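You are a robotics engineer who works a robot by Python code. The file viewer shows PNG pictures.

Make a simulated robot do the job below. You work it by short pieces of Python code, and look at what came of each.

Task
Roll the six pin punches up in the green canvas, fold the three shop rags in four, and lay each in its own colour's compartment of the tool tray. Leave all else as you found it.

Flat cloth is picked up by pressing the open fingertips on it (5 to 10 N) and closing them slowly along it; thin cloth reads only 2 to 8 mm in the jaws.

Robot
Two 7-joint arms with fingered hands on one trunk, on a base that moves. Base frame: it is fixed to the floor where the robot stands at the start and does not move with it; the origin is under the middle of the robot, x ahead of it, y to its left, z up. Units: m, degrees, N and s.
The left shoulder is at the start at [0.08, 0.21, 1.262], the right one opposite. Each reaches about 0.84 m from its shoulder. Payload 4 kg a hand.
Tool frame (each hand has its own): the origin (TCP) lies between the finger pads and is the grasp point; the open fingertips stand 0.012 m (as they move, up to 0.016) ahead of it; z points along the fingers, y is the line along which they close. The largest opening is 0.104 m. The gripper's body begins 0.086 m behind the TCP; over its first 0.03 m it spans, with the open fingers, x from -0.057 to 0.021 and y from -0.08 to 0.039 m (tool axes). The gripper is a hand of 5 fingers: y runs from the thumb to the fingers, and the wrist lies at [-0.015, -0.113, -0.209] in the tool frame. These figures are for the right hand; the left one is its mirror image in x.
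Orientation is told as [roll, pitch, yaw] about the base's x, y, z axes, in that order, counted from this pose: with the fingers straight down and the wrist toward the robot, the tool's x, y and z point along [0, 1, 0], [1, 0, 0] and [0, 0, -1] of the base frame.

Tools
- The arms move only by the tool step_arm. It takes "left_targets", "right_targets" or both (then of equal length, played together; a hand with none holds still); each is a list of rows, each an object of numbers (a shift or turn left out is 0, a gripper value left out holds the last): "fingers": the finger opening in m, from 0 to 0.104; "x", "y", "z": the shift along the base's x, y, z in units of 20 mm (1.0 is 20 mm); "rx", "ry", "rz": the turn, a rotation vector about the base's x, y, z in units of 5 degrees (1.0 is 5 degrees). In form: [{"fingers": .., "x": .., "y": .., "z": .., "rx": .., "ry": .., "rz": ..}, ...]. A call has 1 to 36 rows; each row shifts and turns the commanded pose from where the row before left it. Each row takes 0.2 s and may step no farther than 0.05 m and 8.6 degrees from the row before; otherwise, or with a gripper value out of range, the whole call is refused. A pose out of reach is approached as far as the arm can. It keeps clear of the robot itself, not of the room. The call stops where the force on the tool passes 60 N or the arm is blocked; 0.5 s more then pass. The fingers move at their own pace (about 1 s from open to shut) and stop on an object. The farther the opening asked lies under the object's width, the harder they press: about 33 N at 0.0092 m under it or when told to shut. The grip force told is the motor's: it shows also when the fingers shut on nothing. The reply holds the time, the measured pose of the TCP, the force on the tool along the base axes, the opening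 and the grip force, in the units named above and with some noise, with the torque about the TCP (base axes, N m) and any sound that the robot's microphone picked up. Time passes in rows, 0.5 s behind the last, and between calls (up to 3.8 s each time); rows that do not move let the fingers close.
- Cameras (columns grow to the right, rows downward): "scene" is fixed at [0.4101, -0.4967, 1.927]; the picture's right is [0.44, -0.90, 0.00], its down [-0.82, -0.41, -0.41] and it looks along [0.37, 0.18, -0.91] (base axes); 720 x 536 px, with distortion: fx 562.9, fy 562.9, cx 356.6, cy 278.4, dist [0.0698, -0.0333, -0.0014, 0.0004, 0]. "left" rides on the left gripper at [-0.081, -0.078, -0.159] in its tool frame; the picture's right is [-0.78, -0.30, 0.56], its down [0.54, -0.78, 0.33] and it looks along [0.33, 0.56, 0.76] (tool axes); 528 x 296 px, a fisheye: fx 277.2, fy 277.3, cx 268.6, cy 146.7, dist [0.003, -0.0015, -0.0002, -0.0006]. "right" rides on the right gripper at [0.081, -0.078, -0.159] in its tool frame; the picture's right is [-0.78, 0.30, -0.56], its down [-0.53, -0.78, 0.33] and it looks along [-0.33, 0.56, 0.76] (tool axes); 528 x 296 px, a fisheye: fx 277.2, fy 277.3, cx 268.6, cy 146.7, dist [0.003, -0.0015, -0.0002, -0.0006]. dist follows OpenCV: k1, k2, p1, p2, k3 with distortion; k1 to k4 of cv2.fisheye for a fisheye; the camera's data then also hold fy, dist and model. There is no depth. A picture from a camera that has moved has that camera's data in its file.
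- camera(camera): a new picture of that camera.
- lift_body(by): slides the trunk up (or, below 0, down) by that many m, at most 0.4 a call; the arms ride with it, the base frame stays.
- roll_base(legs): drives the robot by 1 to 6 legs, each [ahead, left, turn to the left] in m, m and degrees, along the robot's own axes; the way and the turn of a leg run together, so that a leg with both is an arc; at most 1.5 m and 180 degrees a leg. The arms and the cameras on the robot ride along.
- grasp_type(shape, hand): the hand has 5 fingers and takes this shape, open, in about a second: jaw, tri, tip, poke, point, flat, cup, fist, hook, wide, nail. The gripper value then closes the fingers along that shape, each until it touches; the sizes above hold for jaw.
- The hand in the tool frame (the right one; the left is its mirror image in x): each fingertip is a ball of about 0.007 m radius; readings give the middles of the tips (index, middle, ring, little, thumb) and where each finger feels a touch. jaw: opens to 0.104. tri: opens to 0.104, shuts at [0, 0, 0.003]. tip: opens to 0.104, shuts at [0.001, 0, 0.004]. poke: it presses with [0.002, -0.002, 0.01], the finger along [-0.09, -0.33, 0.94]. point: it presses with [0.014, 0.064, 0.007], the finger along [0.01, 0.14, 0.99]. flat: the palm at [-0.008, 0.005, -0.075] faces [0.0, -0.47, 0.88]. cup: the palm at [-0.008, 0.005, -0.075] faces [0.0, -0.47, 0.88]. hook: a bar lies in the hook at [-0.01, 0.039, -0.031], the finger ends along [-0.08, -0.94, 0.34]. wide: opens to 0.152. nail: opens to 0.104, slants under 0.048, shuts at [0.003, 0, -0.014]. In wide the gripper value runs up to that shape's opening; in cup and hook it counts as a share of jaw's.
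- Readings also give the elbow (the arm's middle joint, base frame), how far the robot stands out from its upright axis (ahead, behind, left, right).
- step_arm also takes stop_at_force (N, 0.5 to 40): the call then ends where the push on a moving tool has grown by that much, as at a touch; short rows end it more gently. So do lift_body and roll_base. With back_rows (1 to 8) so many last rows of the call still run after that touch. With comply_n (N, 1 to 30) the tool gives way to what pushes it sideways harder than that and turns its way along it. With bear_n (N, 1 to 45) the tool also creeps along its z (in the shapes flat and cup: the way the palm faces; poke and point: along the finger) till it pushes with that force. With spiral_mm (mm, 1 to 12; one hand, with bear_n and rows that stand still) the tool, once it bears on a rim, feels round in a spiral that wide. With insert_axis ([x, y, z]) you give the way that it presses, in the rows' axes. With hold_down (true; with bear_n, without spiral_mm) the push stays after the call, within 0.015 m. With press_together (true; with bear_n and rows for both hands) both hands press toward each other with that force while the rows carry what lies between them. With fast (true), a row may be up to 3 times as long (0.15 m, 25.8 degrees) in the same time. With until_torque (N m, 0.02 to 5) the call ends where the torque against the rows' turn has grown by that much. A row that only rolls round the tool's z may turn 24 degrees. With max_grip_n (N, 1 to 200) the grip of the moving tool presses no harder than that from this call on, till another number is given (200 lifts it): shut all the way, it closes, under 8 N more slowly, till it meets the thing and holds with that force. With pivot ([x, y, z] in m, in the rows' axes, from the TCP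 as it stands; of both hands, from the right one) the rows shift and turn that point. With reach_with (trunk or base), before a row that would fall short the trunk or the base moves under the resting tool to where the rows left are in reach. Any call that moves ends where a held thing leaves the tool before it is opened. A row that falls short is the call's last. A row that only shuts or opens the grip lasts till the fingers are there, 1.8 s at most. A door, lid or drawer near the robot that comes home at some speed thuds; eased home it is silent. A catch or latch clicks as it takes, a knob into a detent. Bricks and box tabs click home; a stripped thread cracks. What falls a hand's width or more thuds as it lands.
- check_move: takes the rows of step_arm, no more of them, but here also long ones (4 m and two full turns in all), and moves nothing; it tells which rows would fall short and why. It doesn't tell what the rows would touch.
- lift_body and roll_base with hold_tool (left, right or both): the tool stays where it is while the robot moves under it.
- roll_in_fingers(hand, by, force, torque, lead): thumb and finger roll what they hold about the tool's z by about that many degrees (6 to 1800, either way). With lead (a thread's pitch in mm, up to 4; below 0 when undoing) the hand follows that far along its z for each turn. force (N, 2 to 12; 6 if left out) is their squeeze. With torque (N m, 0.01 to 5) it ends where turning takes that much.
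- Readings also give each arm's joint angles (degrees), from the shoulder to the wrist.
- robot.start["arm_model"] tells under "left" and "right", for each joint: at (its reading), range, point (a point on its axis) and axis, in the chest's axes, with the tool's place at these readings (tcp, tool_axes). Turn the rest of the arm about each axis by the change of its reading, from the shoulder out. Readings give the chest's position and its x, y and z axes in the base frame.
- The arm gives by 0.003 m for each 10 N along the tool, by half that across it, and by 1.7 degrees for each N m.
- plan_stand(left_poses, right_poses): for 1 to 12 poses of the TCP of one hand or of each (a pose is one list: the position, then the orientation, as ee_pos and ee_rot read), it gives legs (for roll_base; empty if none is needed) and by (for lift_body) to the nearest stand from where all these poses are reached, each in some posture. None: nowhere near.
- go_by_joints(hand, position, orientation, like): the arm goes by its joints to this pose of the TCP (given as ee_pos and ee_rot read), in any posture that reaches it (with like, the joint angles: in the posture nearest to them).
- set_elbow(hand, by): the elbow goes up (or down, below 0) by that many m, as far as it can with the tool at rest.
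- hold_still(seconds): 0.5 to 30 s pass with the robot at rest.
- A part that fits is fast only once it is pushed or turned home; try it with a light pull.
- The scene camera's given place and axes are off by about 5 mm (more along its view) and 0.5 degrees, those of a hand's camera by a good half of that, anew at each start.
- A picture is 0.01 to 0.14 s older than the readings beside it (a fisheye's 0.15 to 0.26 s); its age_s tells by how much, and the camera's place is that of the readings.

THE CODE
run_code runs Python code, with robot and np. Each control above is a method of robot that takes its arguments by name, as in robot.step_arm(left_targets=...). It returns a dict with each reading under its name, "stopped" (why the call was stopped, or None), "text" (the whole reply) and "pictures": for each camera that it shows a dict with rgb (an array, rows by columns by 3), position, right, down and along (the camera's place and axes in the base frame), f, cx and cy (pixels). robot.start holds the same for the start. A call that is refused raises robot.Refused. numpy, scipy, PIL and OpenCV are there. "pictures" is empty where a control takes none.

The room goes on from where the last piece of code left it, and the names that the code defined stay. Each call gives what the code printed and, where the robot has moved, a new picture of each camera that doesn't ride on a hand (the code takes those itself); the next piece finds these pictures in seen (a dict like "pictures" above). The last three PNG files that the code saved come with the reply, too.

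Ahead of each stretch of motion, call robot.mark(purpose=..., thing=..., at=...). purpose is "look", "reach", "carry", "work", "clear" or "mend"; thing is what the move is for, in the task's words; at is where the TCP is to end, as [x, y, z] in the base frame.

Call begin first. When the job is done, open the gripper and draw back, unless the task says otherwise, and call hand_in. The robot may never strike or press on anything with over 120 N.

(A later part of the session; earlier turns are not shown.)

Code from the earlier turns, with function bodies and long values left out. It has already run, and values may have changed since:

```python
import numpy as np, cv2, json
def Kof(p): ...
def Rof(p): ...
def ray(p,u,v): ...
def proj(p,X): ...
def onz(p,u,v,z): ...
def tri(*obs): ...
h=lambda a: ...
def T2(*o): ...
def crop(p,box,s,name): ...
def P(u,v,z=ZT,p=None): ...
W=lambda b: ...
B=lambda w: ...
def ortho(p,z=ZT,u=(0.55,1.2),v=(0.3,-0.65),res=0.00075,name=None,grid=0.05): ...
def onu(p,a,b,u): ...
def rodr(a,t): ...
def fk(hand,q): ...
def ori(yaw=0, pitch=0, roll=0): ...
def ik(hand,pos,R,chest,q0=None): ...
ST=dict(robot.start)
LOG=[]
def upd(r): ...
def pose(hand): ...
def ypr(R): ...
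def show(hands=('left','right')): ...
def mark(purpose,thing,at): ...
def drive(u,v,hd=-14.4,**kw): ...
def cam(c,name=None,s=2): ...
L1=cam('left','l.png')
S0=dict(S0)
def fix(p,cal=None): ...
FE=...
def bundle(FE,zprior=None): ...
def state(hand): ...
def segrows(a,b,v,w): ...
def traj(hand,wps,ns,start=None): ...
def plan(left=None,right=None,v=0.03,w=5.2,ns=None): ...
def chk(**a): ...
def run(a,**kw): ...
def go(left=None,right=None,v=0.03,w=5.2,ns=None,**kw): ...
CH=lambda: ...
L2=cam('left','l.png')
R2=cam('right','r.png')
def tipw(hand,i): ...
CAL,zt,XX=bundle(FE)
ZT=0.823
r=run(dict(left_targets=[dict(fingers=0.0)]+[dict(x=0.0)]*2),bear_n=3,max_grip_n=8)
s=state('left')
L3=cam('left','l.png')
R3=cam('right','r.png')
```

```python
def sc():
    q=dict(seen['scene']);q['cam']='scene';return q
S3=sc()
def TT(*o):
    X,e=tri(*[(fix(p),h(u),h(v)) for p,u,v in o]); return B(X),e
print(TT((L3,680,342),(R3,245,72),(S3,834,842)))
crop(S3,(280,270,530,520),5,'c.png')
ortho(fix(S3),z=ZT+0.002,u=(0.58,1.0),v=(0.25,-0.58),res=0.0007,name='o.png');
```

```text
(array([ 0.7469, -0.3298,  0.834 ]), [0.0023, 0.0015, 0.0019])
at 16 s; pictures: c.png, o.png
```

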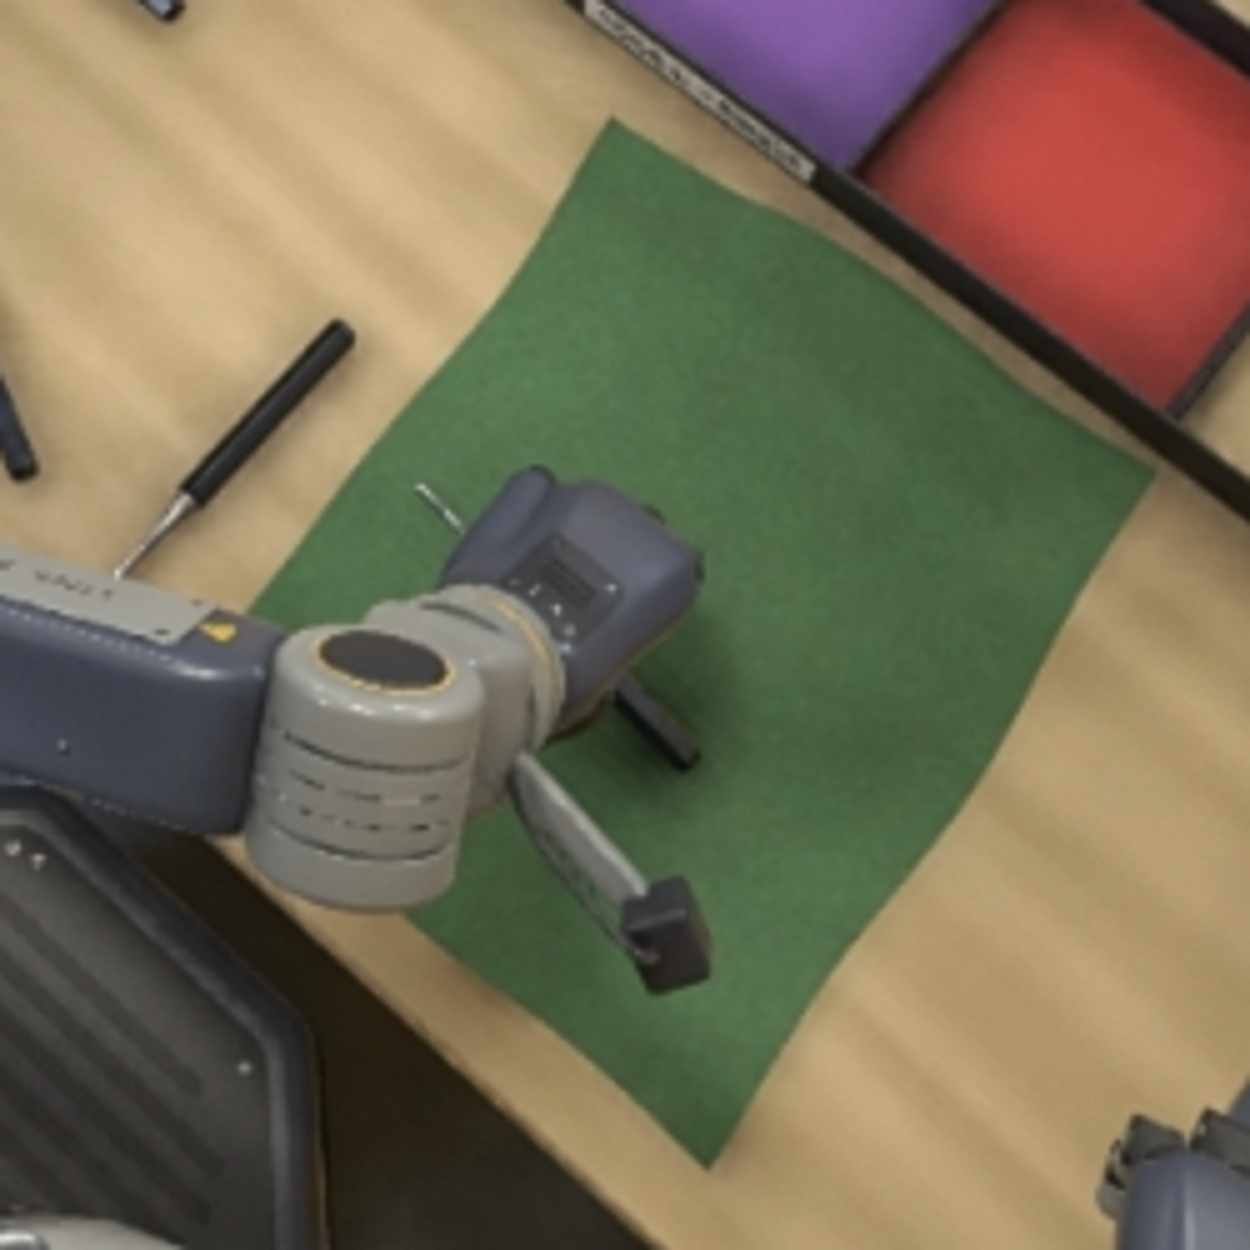

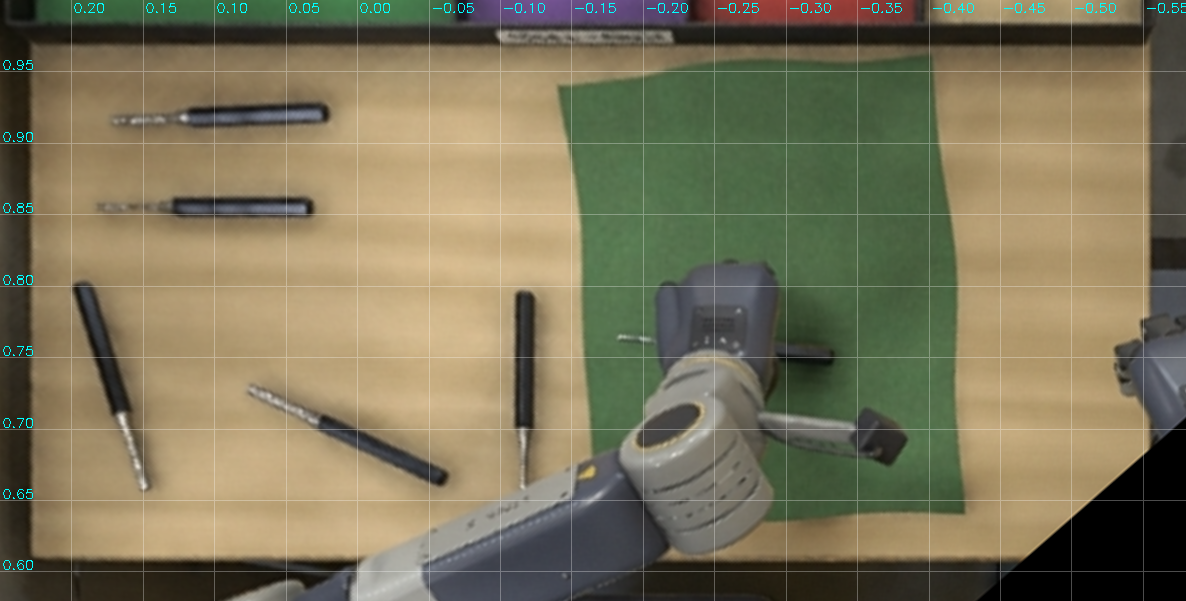

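```python
go(left=[(0.748,-0.279,0.8215,5,0,0)],ns=[5])
show(['left'])
mark('clear','pin punch',[0.74,-0.25,0.885])
go(left=[(0.748,-0.279,0.8215,5,0,0,0.022),(0.748,-0.279,0.85,5,0,0),(0.735,-0.235,0.89,0,0,0)],ns=[3,3,4])
upd(robot.grasp_type(shape='tri',hand='left'))
print(ST['left_fingertips'])
L4=cam('left','l.png')
```

```text
| left_touch: [[0.0001, 0.0054, -0.007], -, -, -, [-0.0003, -0.0089, -0.0069]] | left joints allow a turn about the tool's z of: [180.0, -90.0]
left p [ 0.748  -0.2804  0.8221] ypr [ 5.1 -0.1  0.1] F [-0.  -0.3 -0.6] M [ 0.01  0.01 -0.02] w 0.0071 g 7.5 q [-46  24 -23  74 -27 -85  73] elb [0.53 0.   0.98]
t 17.4 stopped None chest [ 0.3706 -0.1376  1.2625]
  | left joints allow a turn about the tool's z of: [240.0, -140.0]
[[-0.008, 0.0569, 0.0024], [0.0092, 0.0522, 0.005], [0.0259, -0.007, -0.0561], [0.0356, -0.0089, -0.0616], [-0.0008, -0.0583, 0.0016]]
at 22 s; pictures: scene, l.png
```

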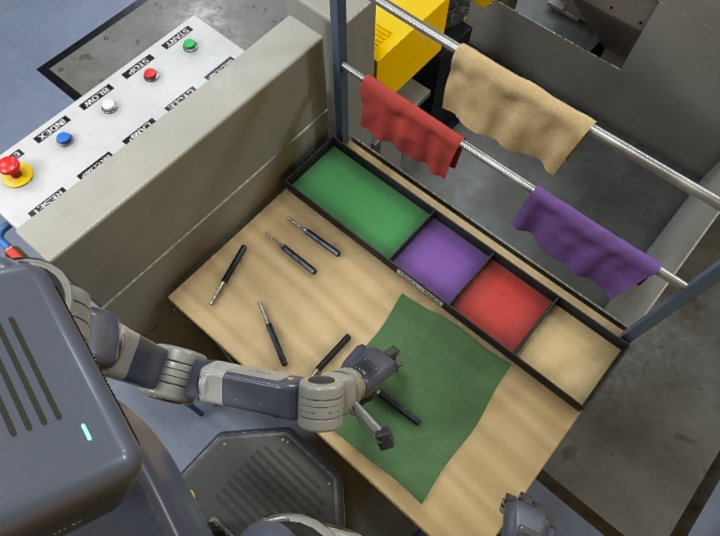

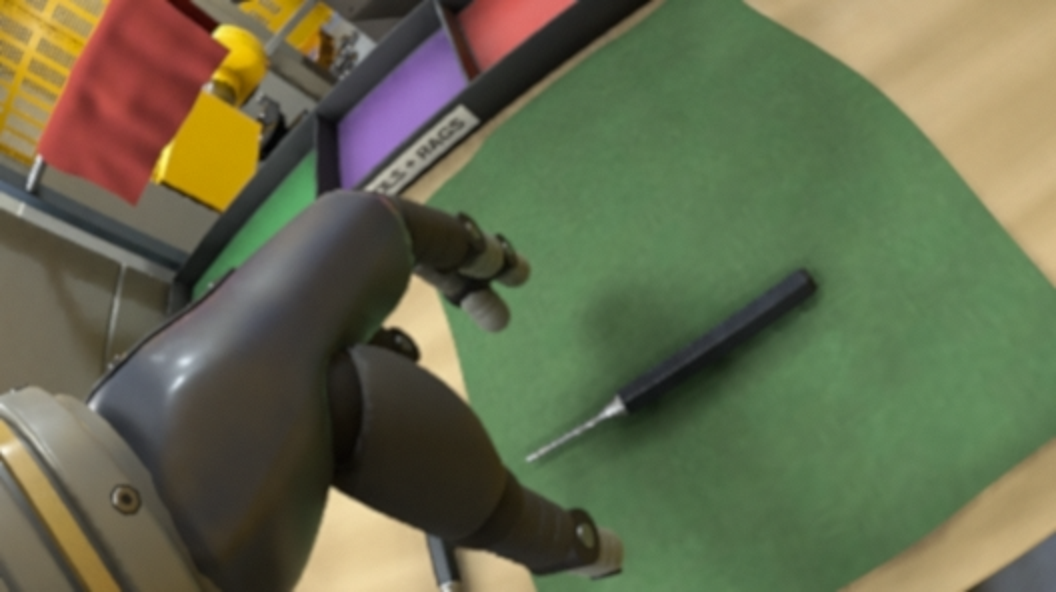

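```python
def PB(p,u,v,z): return B(onz(fix(p),h(u),h(v),z))
print(PB(L4,810,279,0.831),PB(L4,619,405,0.831),PB(L4,527,460,0.831))
def rodpose(e,t,g):
    e=np.array(e);t=np.array(t);d=(t-e)/np.linalg.norm(t-e);return e+g*d,np.degrees(np.arctan2(d[1],d[0]))-90
c,y=rodpose((0.664,-0.0617),(0.7288,0.0743),0.055);print(c,y)
mark('reach','pin punch',[c[0],c[1],0.835])
go(left=[(c[0],c[1],0.865,y,0,0,0.028)])
show(['left']);print(ST['left_fingertips'])
L5=cam('left','l.png')
ortho(fix(L5),z=ZT+0.006,u=(0.62,0.86),v=(0.1,-0.36),res=0.0004,name='o.png',grid=0.02);
```

```text
[ 0.7493 -0.3316  0.831 ] [ 0.7452 -0.2341  0.831 ] [ 0.7428 -0.1813  0.831 ]
[ 0.6877 -0.012 ] -25.476426289843644
  | left joints allow a turn about the tool's z of: [70.0, -90.0]
left p [ 0.6868 -0.0126  0.8658] ypr [-25.5  -0.2  -0.1] F [ 0.4 -0.2  0.7] M [-0.01 -0.02  0.01] w 0.0283 g 0.2 q [-22 -27   9 126  12 -63 -12] elb [0.3  0.13 1.  ]
t 24.2 stopped None chest [ 0.3693 -0.1371  1.2613]
[[-0.0082, 0.0208, 0.005], [0.0089, 0.0209, 0.0041], [0.0259, -0.007, -0.0561], [0.0356, -0.0079, -0.0616], [-0.001, -0.0199, 0.0023]]
at 24 s; pictures: scene, l.png, o.png
```

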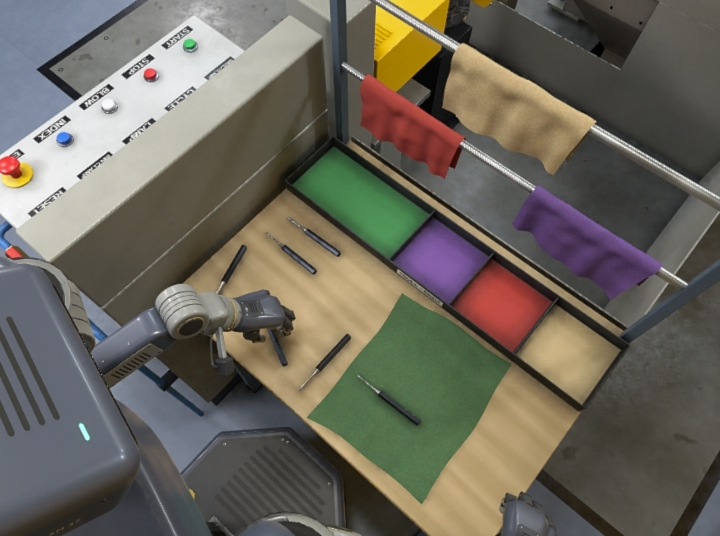

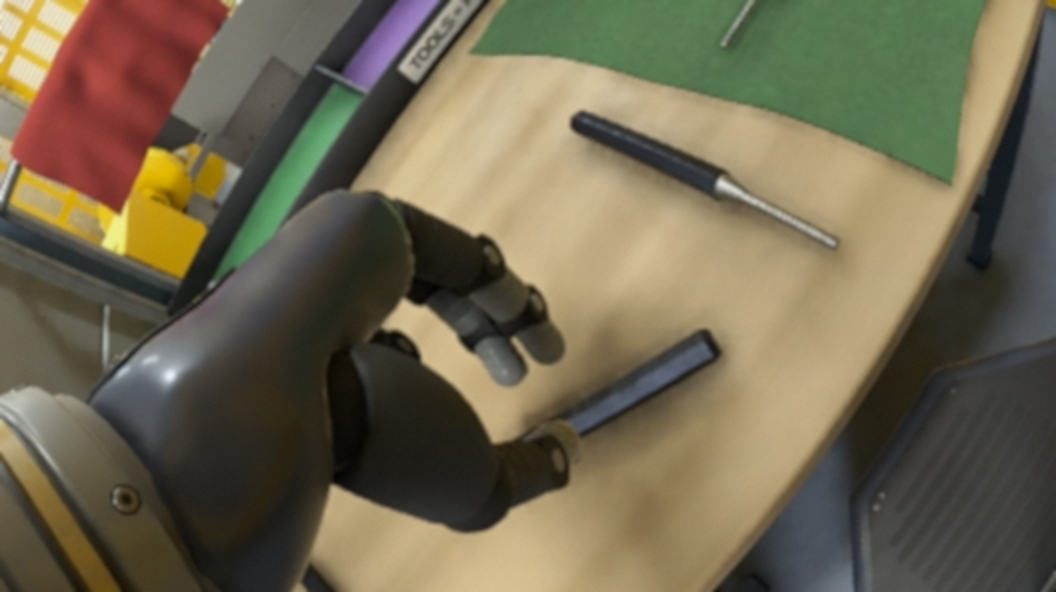

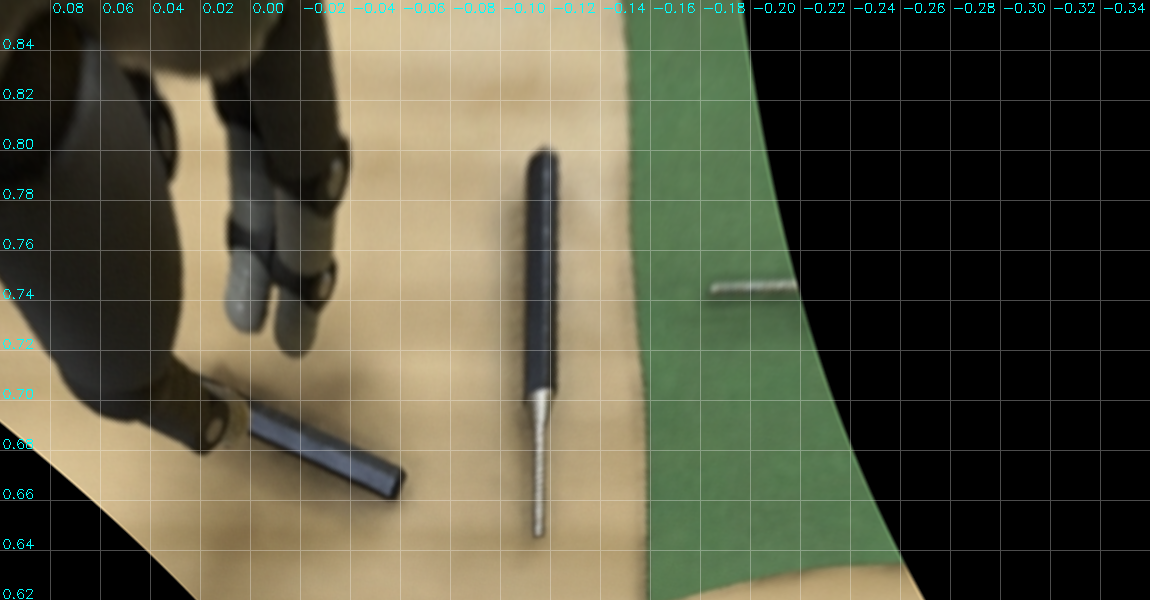

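```python
def grab_rod(c,y,z0=0.837):
    go(left=[(c[0],c[1],z0,y,0,0)],v=0.01)
    run(dict(left_targets=[dict(x=0.0),dict(x=0.0),dict(fingers=0.0),dict(x=0.0)]),bear_n=2,max_grip_n=10); show(['left']);print(ST['left_fingertips'])
c,y=rodpose((0.665,-0.0607),(0.7295,0.075),0.054)
grab_rod(c,y)
mark('carry','pin punch',[0.731,-0.287,0.845])
s=state('left')
go(left=[(s[0],s[1],0.875,y,0,0),(0.715,-0.17,0.895,-8,0,0),(0.731,-0.285,0.865,3,0,0)],ns=[3,6,6])
show(['left']);print(ST['left_fingertips'])
L6=cam('left','l.png');R6=cam('right','r.png')
```

```text
| left joints allow a turn about the tool's z of: [80.0, -90.0]
  | left_mean force: [-0.08, 0.54, 0.99] | left_touch: [[-0.0085, 0.0063, 0.0059], [0.009, 0.0067, 0.0044], -, -, [0.0006, -0.0058, 0.005]] | right_mean force: [-0.17, 0.14, -0.06] | left joints allow a turn about the tool's z of: [80.0, -90.0]
left p [ 0.6879 -0.014   0.8347] ypr [-25.4  -0.2  -0.1] F [-0.3 -0.5  2.2] M [-0.04  0.02  0.  ] w 0.0086 g 9.8 q [-22 -28   8 121  11 -57 -12] elb [0.3  0.13 1.01]
t 27.8 stopped None chest [ 0.3688 -0.137   1.2613]
[[-0.0084, 0.012, 0.0041], [0.0088, 0.0119, 0.0037], [0.0235, -0.0069, -0.0629], [0.0358, -0.0082, -0.0685], [-0.0001, -0.0115, 0.0032]]
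STOPPED: stopped in row 14 (left hand): the held thing left the tool; the commanded pose is now the measured one
left p [ 0.7234 -0.2371  0.8789] ypr [-1.4  0.3  0.1] F [ 0.  -0.1 -0.1] M [-0.04 -0.01  0.02] w 0.0 g 7.3 q [-41  16 -25  95 -26 -92  59] elb [0.51 0.04 0.97]
t 30.9 stopped stopped in row 14 (left hand): the held thing left the tool; the commanded pose is now the measured one chest [ 0.3694 -0.1368  1.2613]
[[-0.0089, 0.0067, 0.0039], [0.0088, 0.0057, 0.0039], [0.0252, -0.0078, -0.0554], [0.0352, -0.008, -0.0623], [-0.0005, -0.0043, 0.0027]]
at 32 s; pictures: scene, l.png, r.png
```

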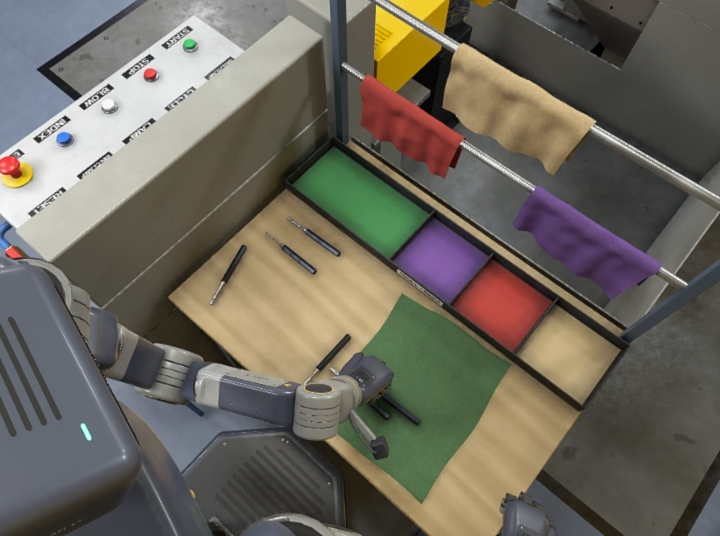

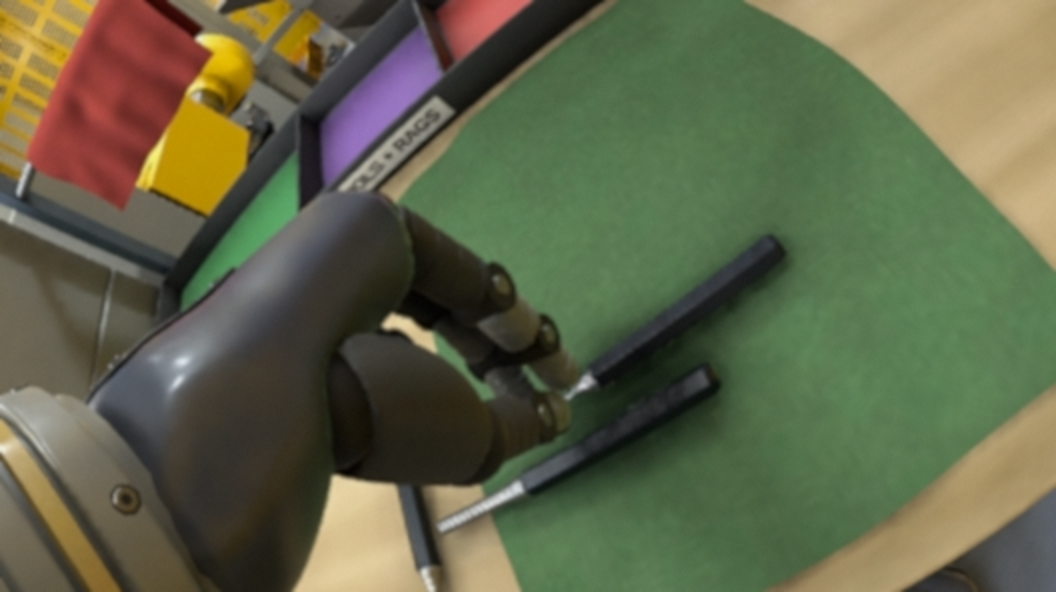

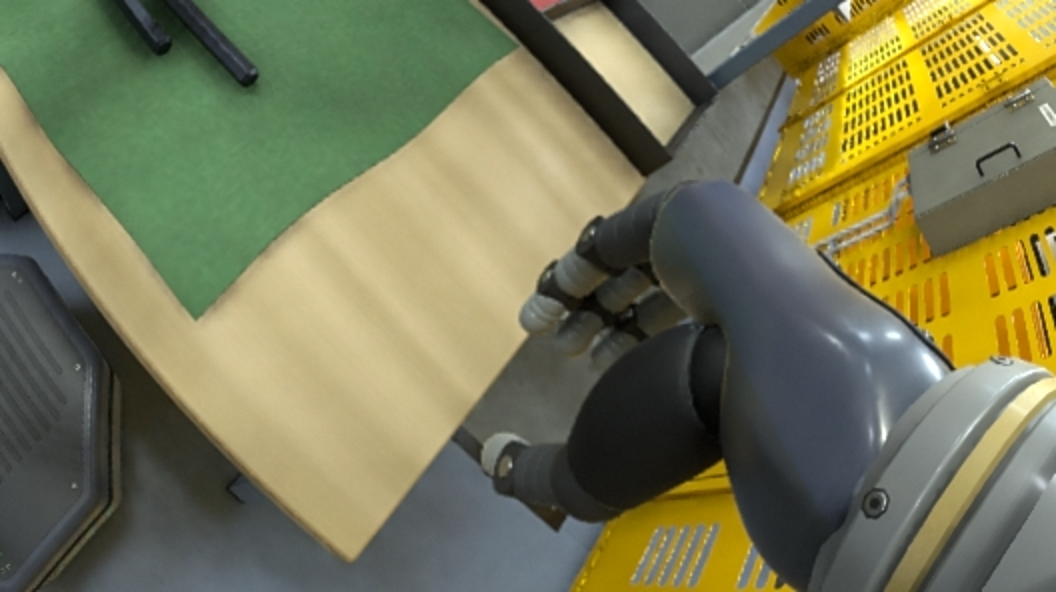

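```python
print([l for l in LOG[-1].split('\n') if 'sound' in l or 'hear' in l])
for n,uv in dict(r1e=(777,245),r1s=(590,379),p5e=(712,376),p5s=(521,486),p5t=(440,528)).items(): print(n,PB(L6,*uv,0.831))
print(TT((L6,777,245),(R6,250,77)),TT((L6,712,376),(R6,163,46)))
ortho(fix(L6),z=ZT+0.008,u=(0.62,0.82),v=(-0.08,-0.40),res=0.0003,name='o.png',grid=0.02);
crop(L6,(200,100,420,280),6,'c.png')
```

```text
[]
r1e [ 0.7488 -0.3339  0.831 ]
r1s [ 0.7448 -0.2371  0.831 ]
p5e [ 0.7174 -0.2843  0.831 ]
p5s [ 0.7171 -0.1869  0.831 ]
p5t [ 0.7164 -0.1339  0.831 ]
(array([ 0.7464, -0.3334,  0.8355]), [0.0001, 0.0001]) (array([ 0.716 , -0.285 ,  0.8355]), [0.0001, 0.0001])
at 32 s; pictures: o.png, c.png
```

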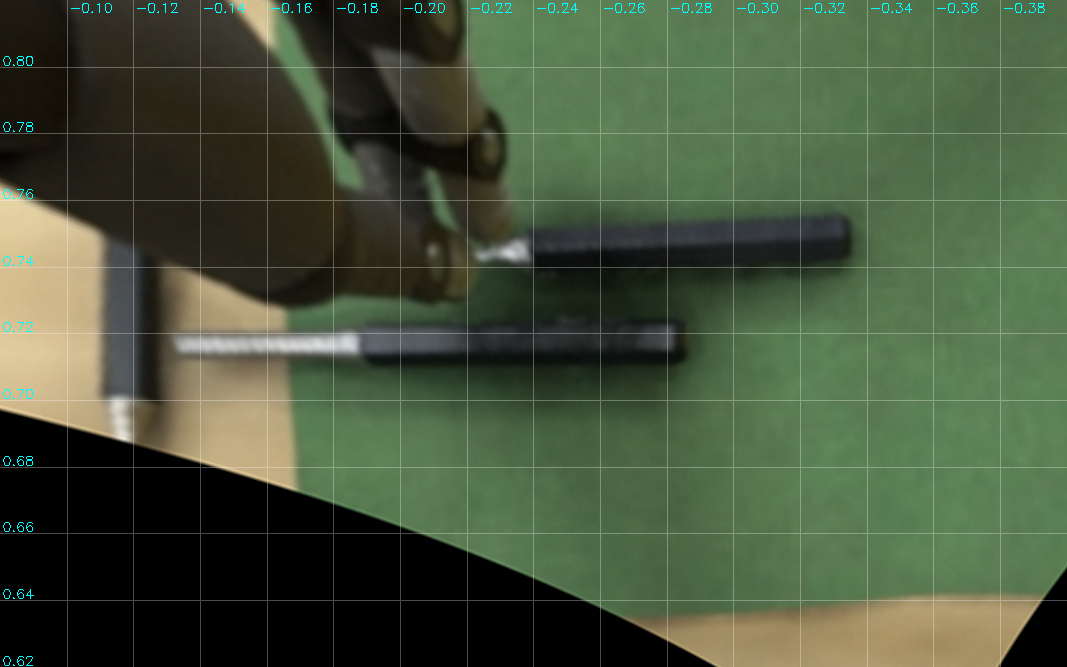

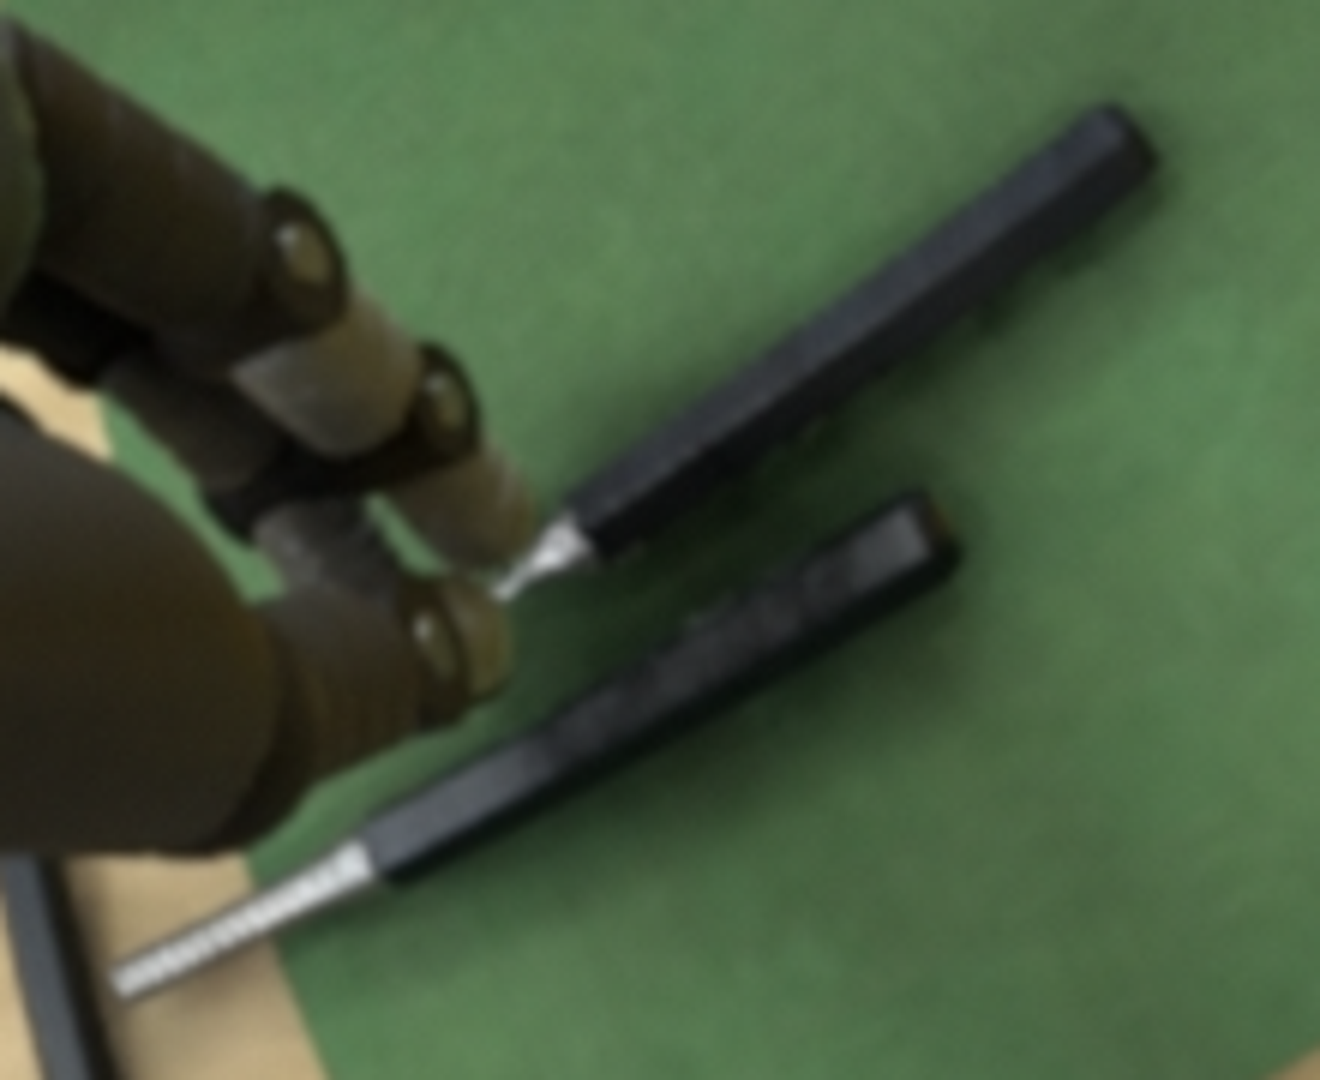

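```python
mark('mend','pin punch',[0.7175,-0.2275,0.825])
upd(robot.grasp_type(shape='nail',hand='left'))
go(left=[(0.7175,-0.2275,0.86,0,0,0,0.02),(0.7175,-0.2275,0.8255,0,0,0)],ns=[4,6])
show(['left']);print(ST['left_fingertips'])
run(dict(left_targets=[dict(fingers=0.0)]),max_grip_n=8);show(['left'])
s=state('left')
go(left=[(s[0],s[1],0.838,0,0,0,0.0)],ns=[4],max_grip_n=22);show(['left']);print(ST['left_fingertips'])
L7=cam('left','l.png');R7=cam('right','r.png')
```

```text
| left joints allow a turn about the tool's z of: [240.0, -130.0]
left p [ 0.7168 -0.2292  0.8256] ypr [-0.5 -0.1  0. ] F [ 0.2 -0.8  0.3] M [-0.01 -0.02 -0.01] w 0.0197 g 0.1 q [-40  11 -25  90 -29 -83  64] elb [0.49 0.05 0.97]
t 35.1 stopped None chest [ 0.3701 -0.1375  1.2612]
[[-0.0032, 0.0174, -0.0134], [0.0087, -0.0042, -0.0479], [0.025, -0.0075, -0.056], [0.0372, -0.0084, -0.0622], [-0.0021, -0.0172, -0.0146]]
  | left_mean force: [0.16, -0.19, 0.62] | left_touch: [[-0.008, -0.0015, -0.01], -, -, -, [0.0005, -0.0031, -0.0092]] | right_mean force: [-0.02, 0.19, -0.3] | left joints allow a turn about the tool's z of: [240.0, -130.0]
left p [ 0.7169 -0.2294  0.8259] ypr [-0.5 -0.1  0. ] F [ 0.2 -0.5  0.9] M [-0.    0.01 -0.02] w 0.0036 g 6.3 q [-40  11 -25  90 -29 -83  64] elb [0.49 0.05 0.97]
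t 36.6 stopped None chest [ 0.3701 -0.1375  1.2612]
STOPPED: stopped in row 3 (left hand): the held thing left the tool; the commanded pose is now the measured one
left p [ 0.7187 -0.2286  0.8269] ypr [-0.   0.1 -0.2] F [ 0.  -0.1 -0.7] M [ 0.02 -0.03  0.  ] w 0.0 g 14.4 q [-40  11 -25  90 -29 -84  64] elb [0.49 0.05 0.97]
t 37.6 stopped stopped in row 3 (left hand): the held thing left the tool; the commanded pose is now the measured one chest [ 0.3702 -0.1374  1.2612]
[[-0.0051, 0.0019, -0.0141], [0.0075, -0.0035, -0.0542], [0.0256, -0.0055, -0.0618], [0.0363, -0.0072, -0.0668], [-0.0033, -0.0073, -0.0152]]
at 38 s; pictures: scene, l.png, r.png
```

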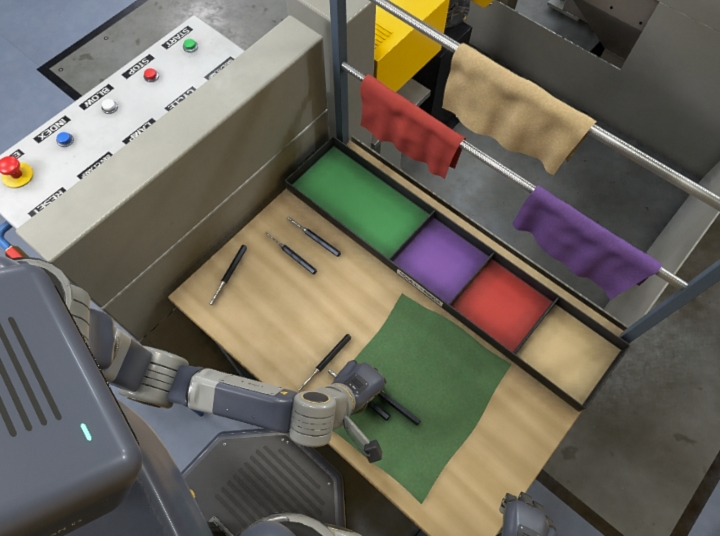

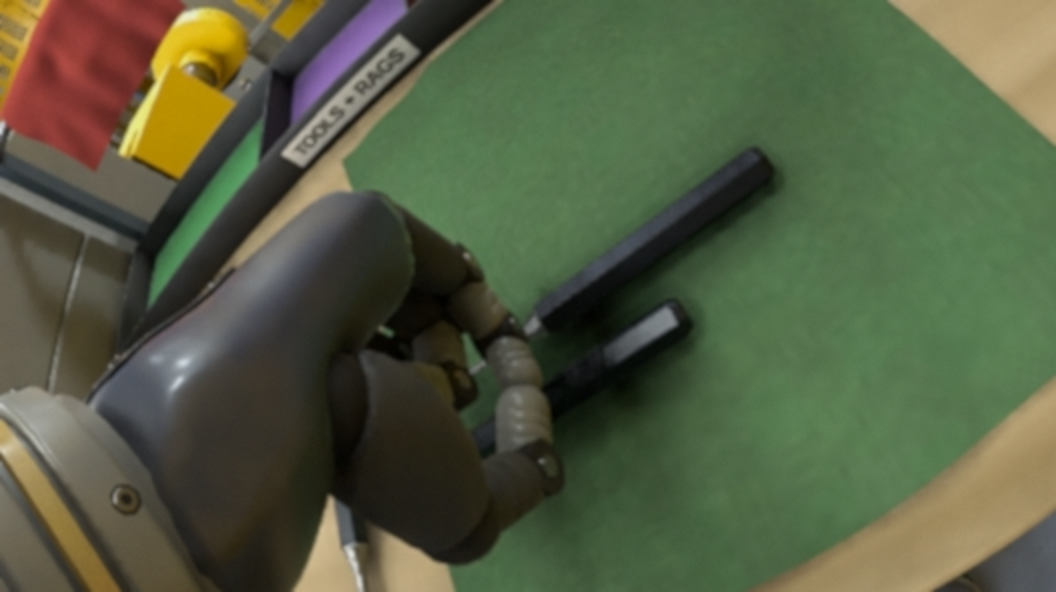

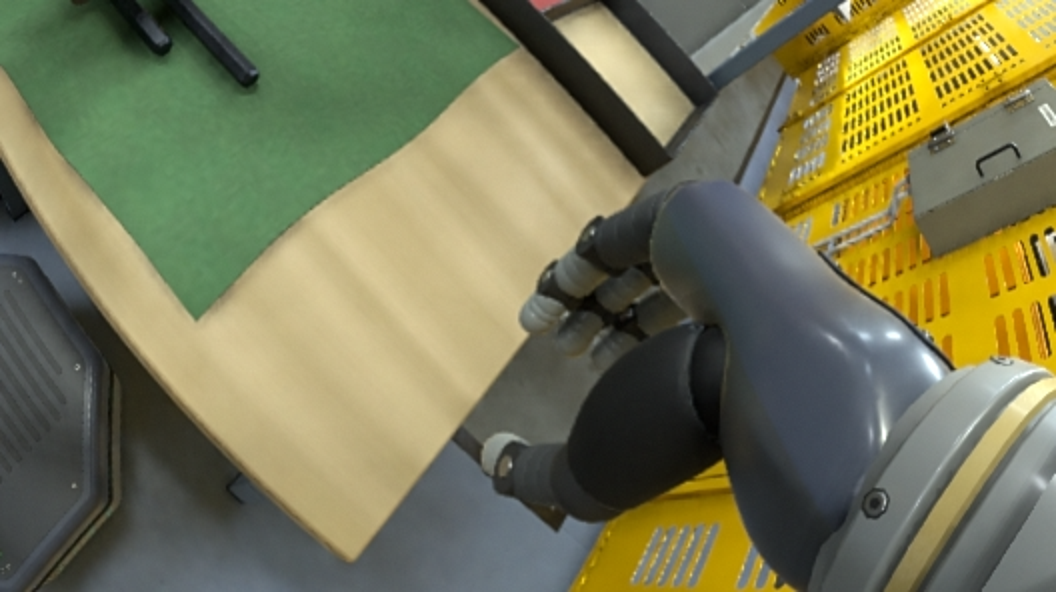

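```python
print(PB(L7,680,311,0.830),PB(L7,764,161,0.830),PB(L7,540,322,0.830))
go(left=[(0.7183,-0.2278,0.8275,0,0,0,0.021),(0.7183,-0.2278,0.8225,0,0,0)],ns=[3,2])
run(dict(left_targets=[dict(x=0.0)]*3+[dict(fingers=0.0)]),bear_n=3,max_grip_n=6); show(['left']);print(ST['left_fingertips'])
L7=cam('left','l.png')
```

```text
[ 0.72   -0.2832  0.83  ] [ 0.7494 -0.3329  0.83  ] [ 0.7455 -0.2368  0.83  ]
  | left joints allow a turn about the tool's z of: [240.0, -130.0]
  | left_mean force: [0.16, 0.15, 0.98] | left_touch: [[-0.0009, 0.0099, -0.009], -, -, -, [0.001, -0.0079, -0.0078]] | right_mean force: [0.05, -0.23, -0.09] | left joints allow a turn about the tool's z of: [240.0, -130.0]
left p [ 0.7175 -0.2268  0.8193] ypr [ 0.   0.  -0.2] F [0.7 1.  2. ] M [-0.05 -0.06 -0.03] w 0.0094 g 6.0 q [-40  10 -25  90 -29 -83  65] elb [0.48 0.05 0.96]
t 40.9 stopped None chest [ 0.3701 -0.1373  1.2612]
[[-0.0043, 0.0113, -0.0141], [0.0077, -0.0045, -0.0515], [0.0251, -0.0072, -0.059], [0.0361, -0.0075, -0.0648], [-0.0029, -0.0135, -0.0143]]
at 41 s; pictures: scene, l.png
```

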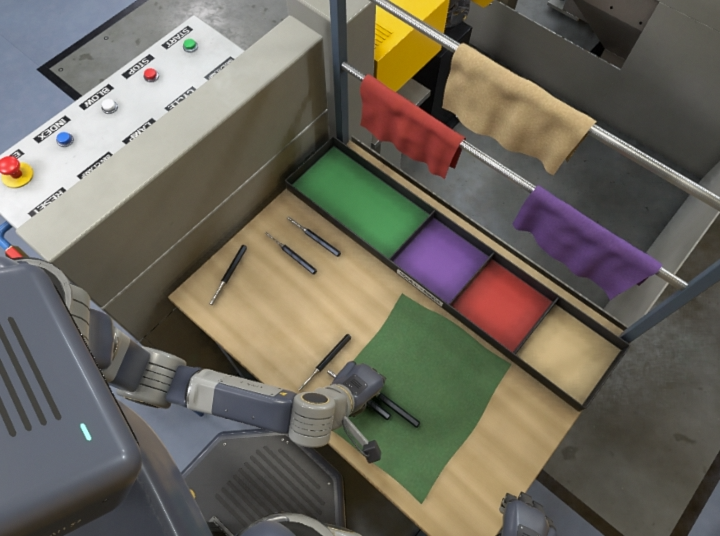

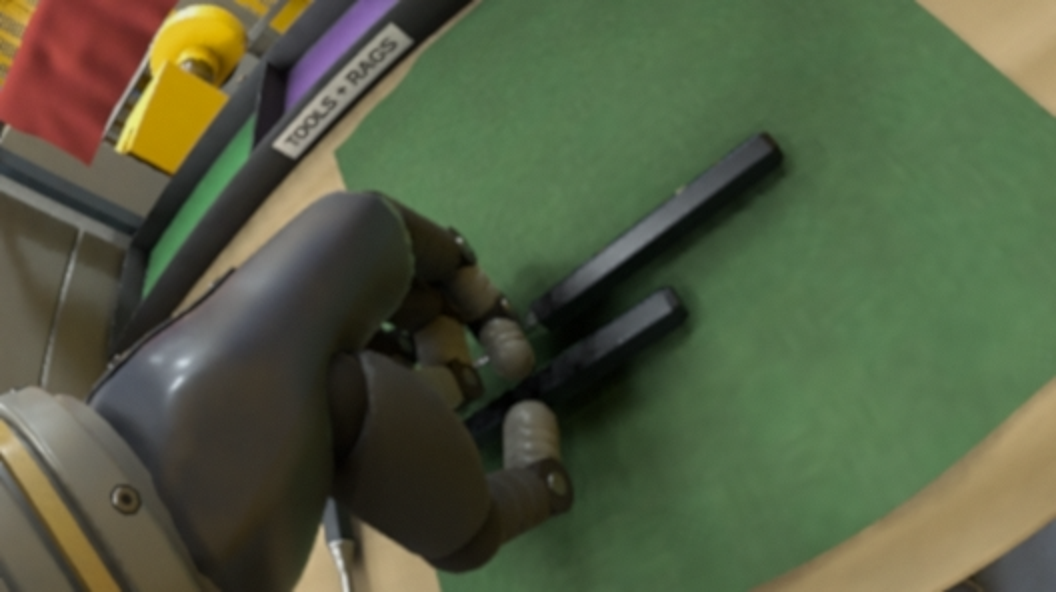

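```python
s=state('left')
go(left=[(s[0],s[1],0.832,0,0,0,0.0)],ns=[3],max_grip_n=10);show(['left']);print(ST['left_fingertips'])
L8=cam('left','l.png');R8=cam('right','r.png')
```

```text
| left_touch: [[0.0002, 0.0052, -0.0082], -, -, -, [0.0007, -0.0084, -0.007]] | left joints allow a turn about the tool's z of: [240.0, -140.0]
left p [ 0.716  -0.229   0.8318] ypr [-0.  -0.1  0.3] F [ 1.1 -0.1 -1.9] M [0.01 0.02 0.  ] w 0.0079 g 8.7 q [-40  11 -25  91 -29 -86  64] elb [0.48 0.05 0.96]
t 42.0 stopped None chest [ 0.3703 -0.1375  1.2612]
[[-0.0033, 0.0106, -0.0129], [0.0081, -0.0028, -0.0576], [0.0256, -0.0057, -0.0645], [0.0377, -0.0068, -0.0708], [-0.0029, -0.0135, -0.0143]]
at 42 s; pictures: scene, l.png, r.png
```

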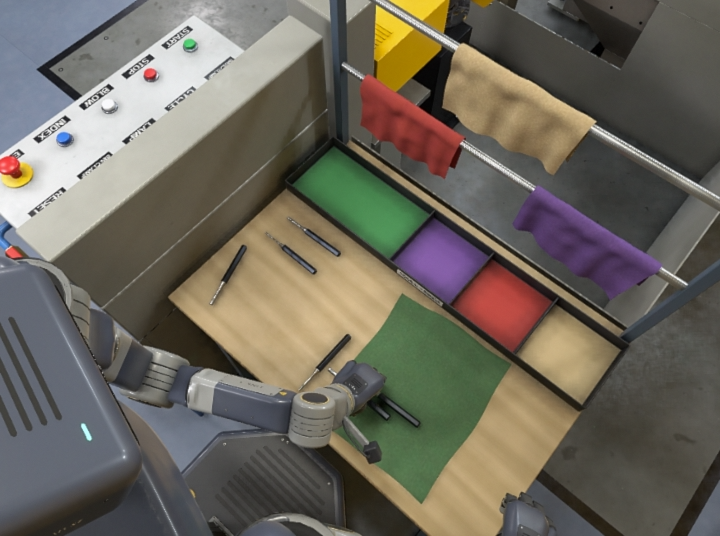

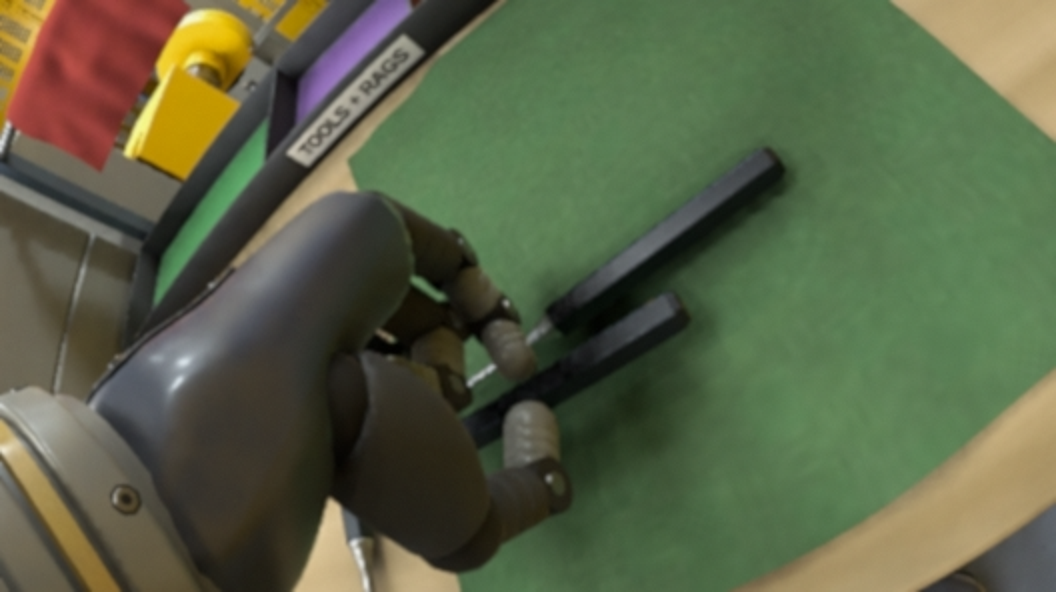

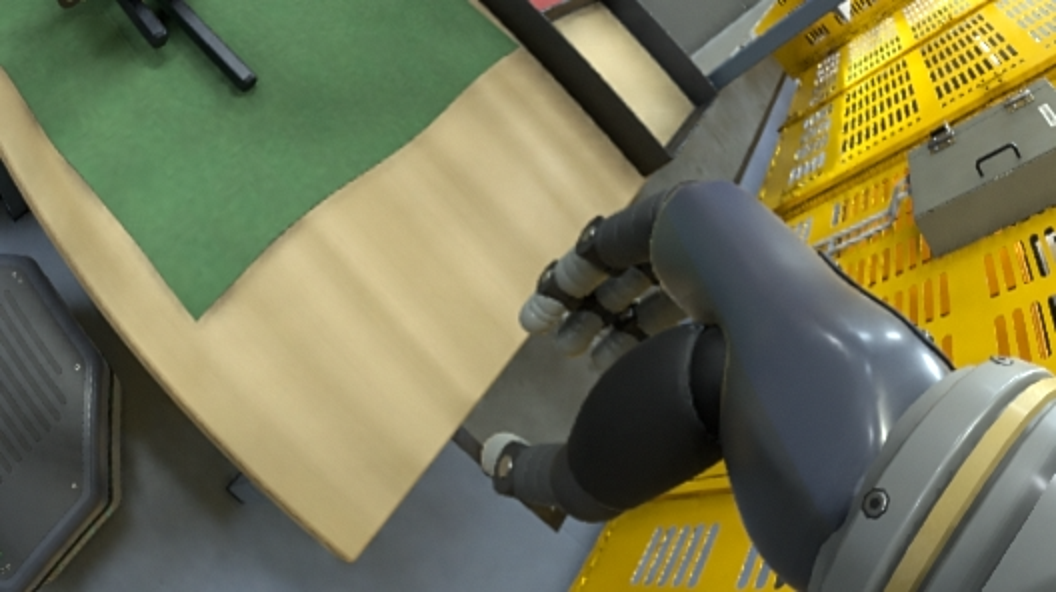

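```python
print(PB(L8,776,160,0.830),PB(L8,553,322,0.830))
mark('carry','pin punch',[0.7185,-0.283,0.821])
go(left=[(0.717,-0.25,0.837,1,0,0),(0.7185,-0.283,0.833,3,0,0),(0.7185,-0.283,0.8208,3,0,0)],ns=[3,3,3]);show(['left'])
# punch beside the canvas: handle end far, tip near
c,y=rodpose((0.7975,-0.1168),(0.6465,-0.1152),0.050);print(c,y)
mark('clear','pin punch',[0.7185,-0.283,0.85])
go(left=[(0.7185,-0.283,0.8208,3,0,0,0.018),(0.7185,-0.283,0.85,3,0,0)],ns=[3,3])
L9=cam('left','l.png')
a=plan(left=[(0.735,-0.2,0.875,45,0,0,0.024),(c[0],c[1],0.855,y%360,0,0)]);chk(**a)
```

```text
[ 0.7465 -0.3356  0.83  ] [ 0.742  -0.2392  0.83  ]
  | left_touch: [[-0.0013, 0.0083, -0.008], -, -, -, [0.0018, -0.0085, -0.0075]] | left joints allow a turn about the tool's z of: [210.0, -110.0]
left p [ 0.7207 -0.2812  0.8245] ypr [ 2.9 -0.1 -0.2] F [-0.2  0.1  4.7] M [-0.01 -0.15  0.  ] w 0.0068 g 9.7 q [-47  21 -26  78 -27 -87  74] elb [0.52 0.01 0.98]
t 44.0 stopped None chest [ 0.3697 -0.1375  1.2614]
[ 0.7475 -0.1163] 89.39291512213904
  | left joints allow a turn about the tool's z of: [230.0, -110.0]
18 rows: every row is in reach
left fingertips at the last pose, as now bent (base frame): [[0.703, -0.284, 0.87], [0.686, -0.3, 0.906], [0.67, -0.298, 0.915], [0.659, -0.297, 0.92], [0.694, -0.316, 0.871]]
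at 46 s; pictures: scene, l.png
```

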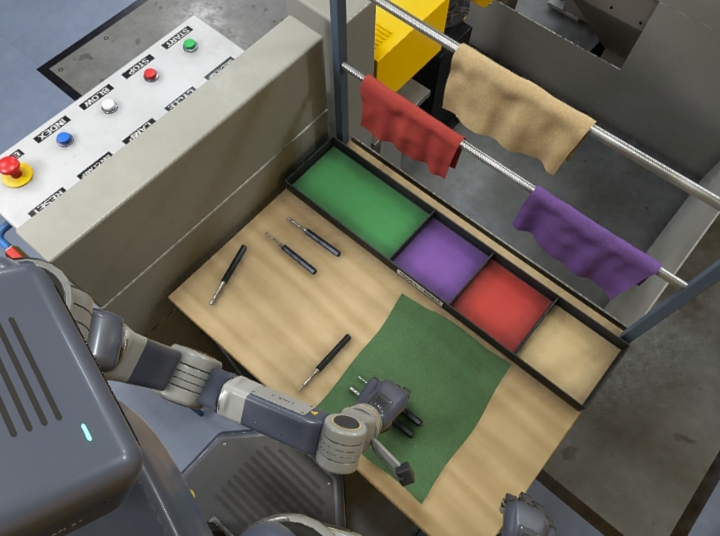

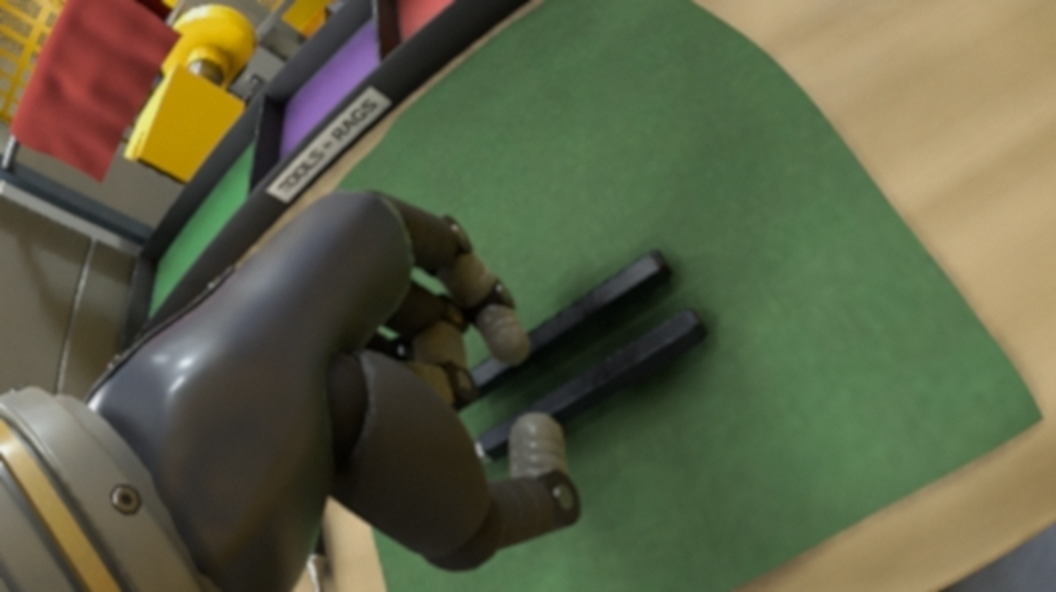

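```python
mark('reach','pin punch',[0.745,-0.1163,0.82])
go(left=[(0.735,-0.2,0.87,45,0,0,0.024),(0.745,-0.1163,0.85,89.4,0,0)])
show(['left'])
L10=cam('left','l.png')
ortho(fix(L10),z=ZT+0.006,u=(0.62,0.82),v=(-0.02,-0.36),res=0.0003,name='o.png',grid=0.02);
```

```text
| left joints allow a turn about the tool's z of: [210.0, -80.0]
left p [ 0.7463 -0.1163  0.8514] ypr [89.7  0.1  0.3] F [-0.4 -0.4  0.4] M [-0.03 -0.02  0.01] w 0.0241 g 0.0 q [ -75   34   46   73  -58 -114  112] elb [ 0.47 -0.08  1.  ]
t 49.6 stopped None chest [ 0.3704 -0.1377  1.2611]
at 50 s; pictures: scene, l.png, o.png
```

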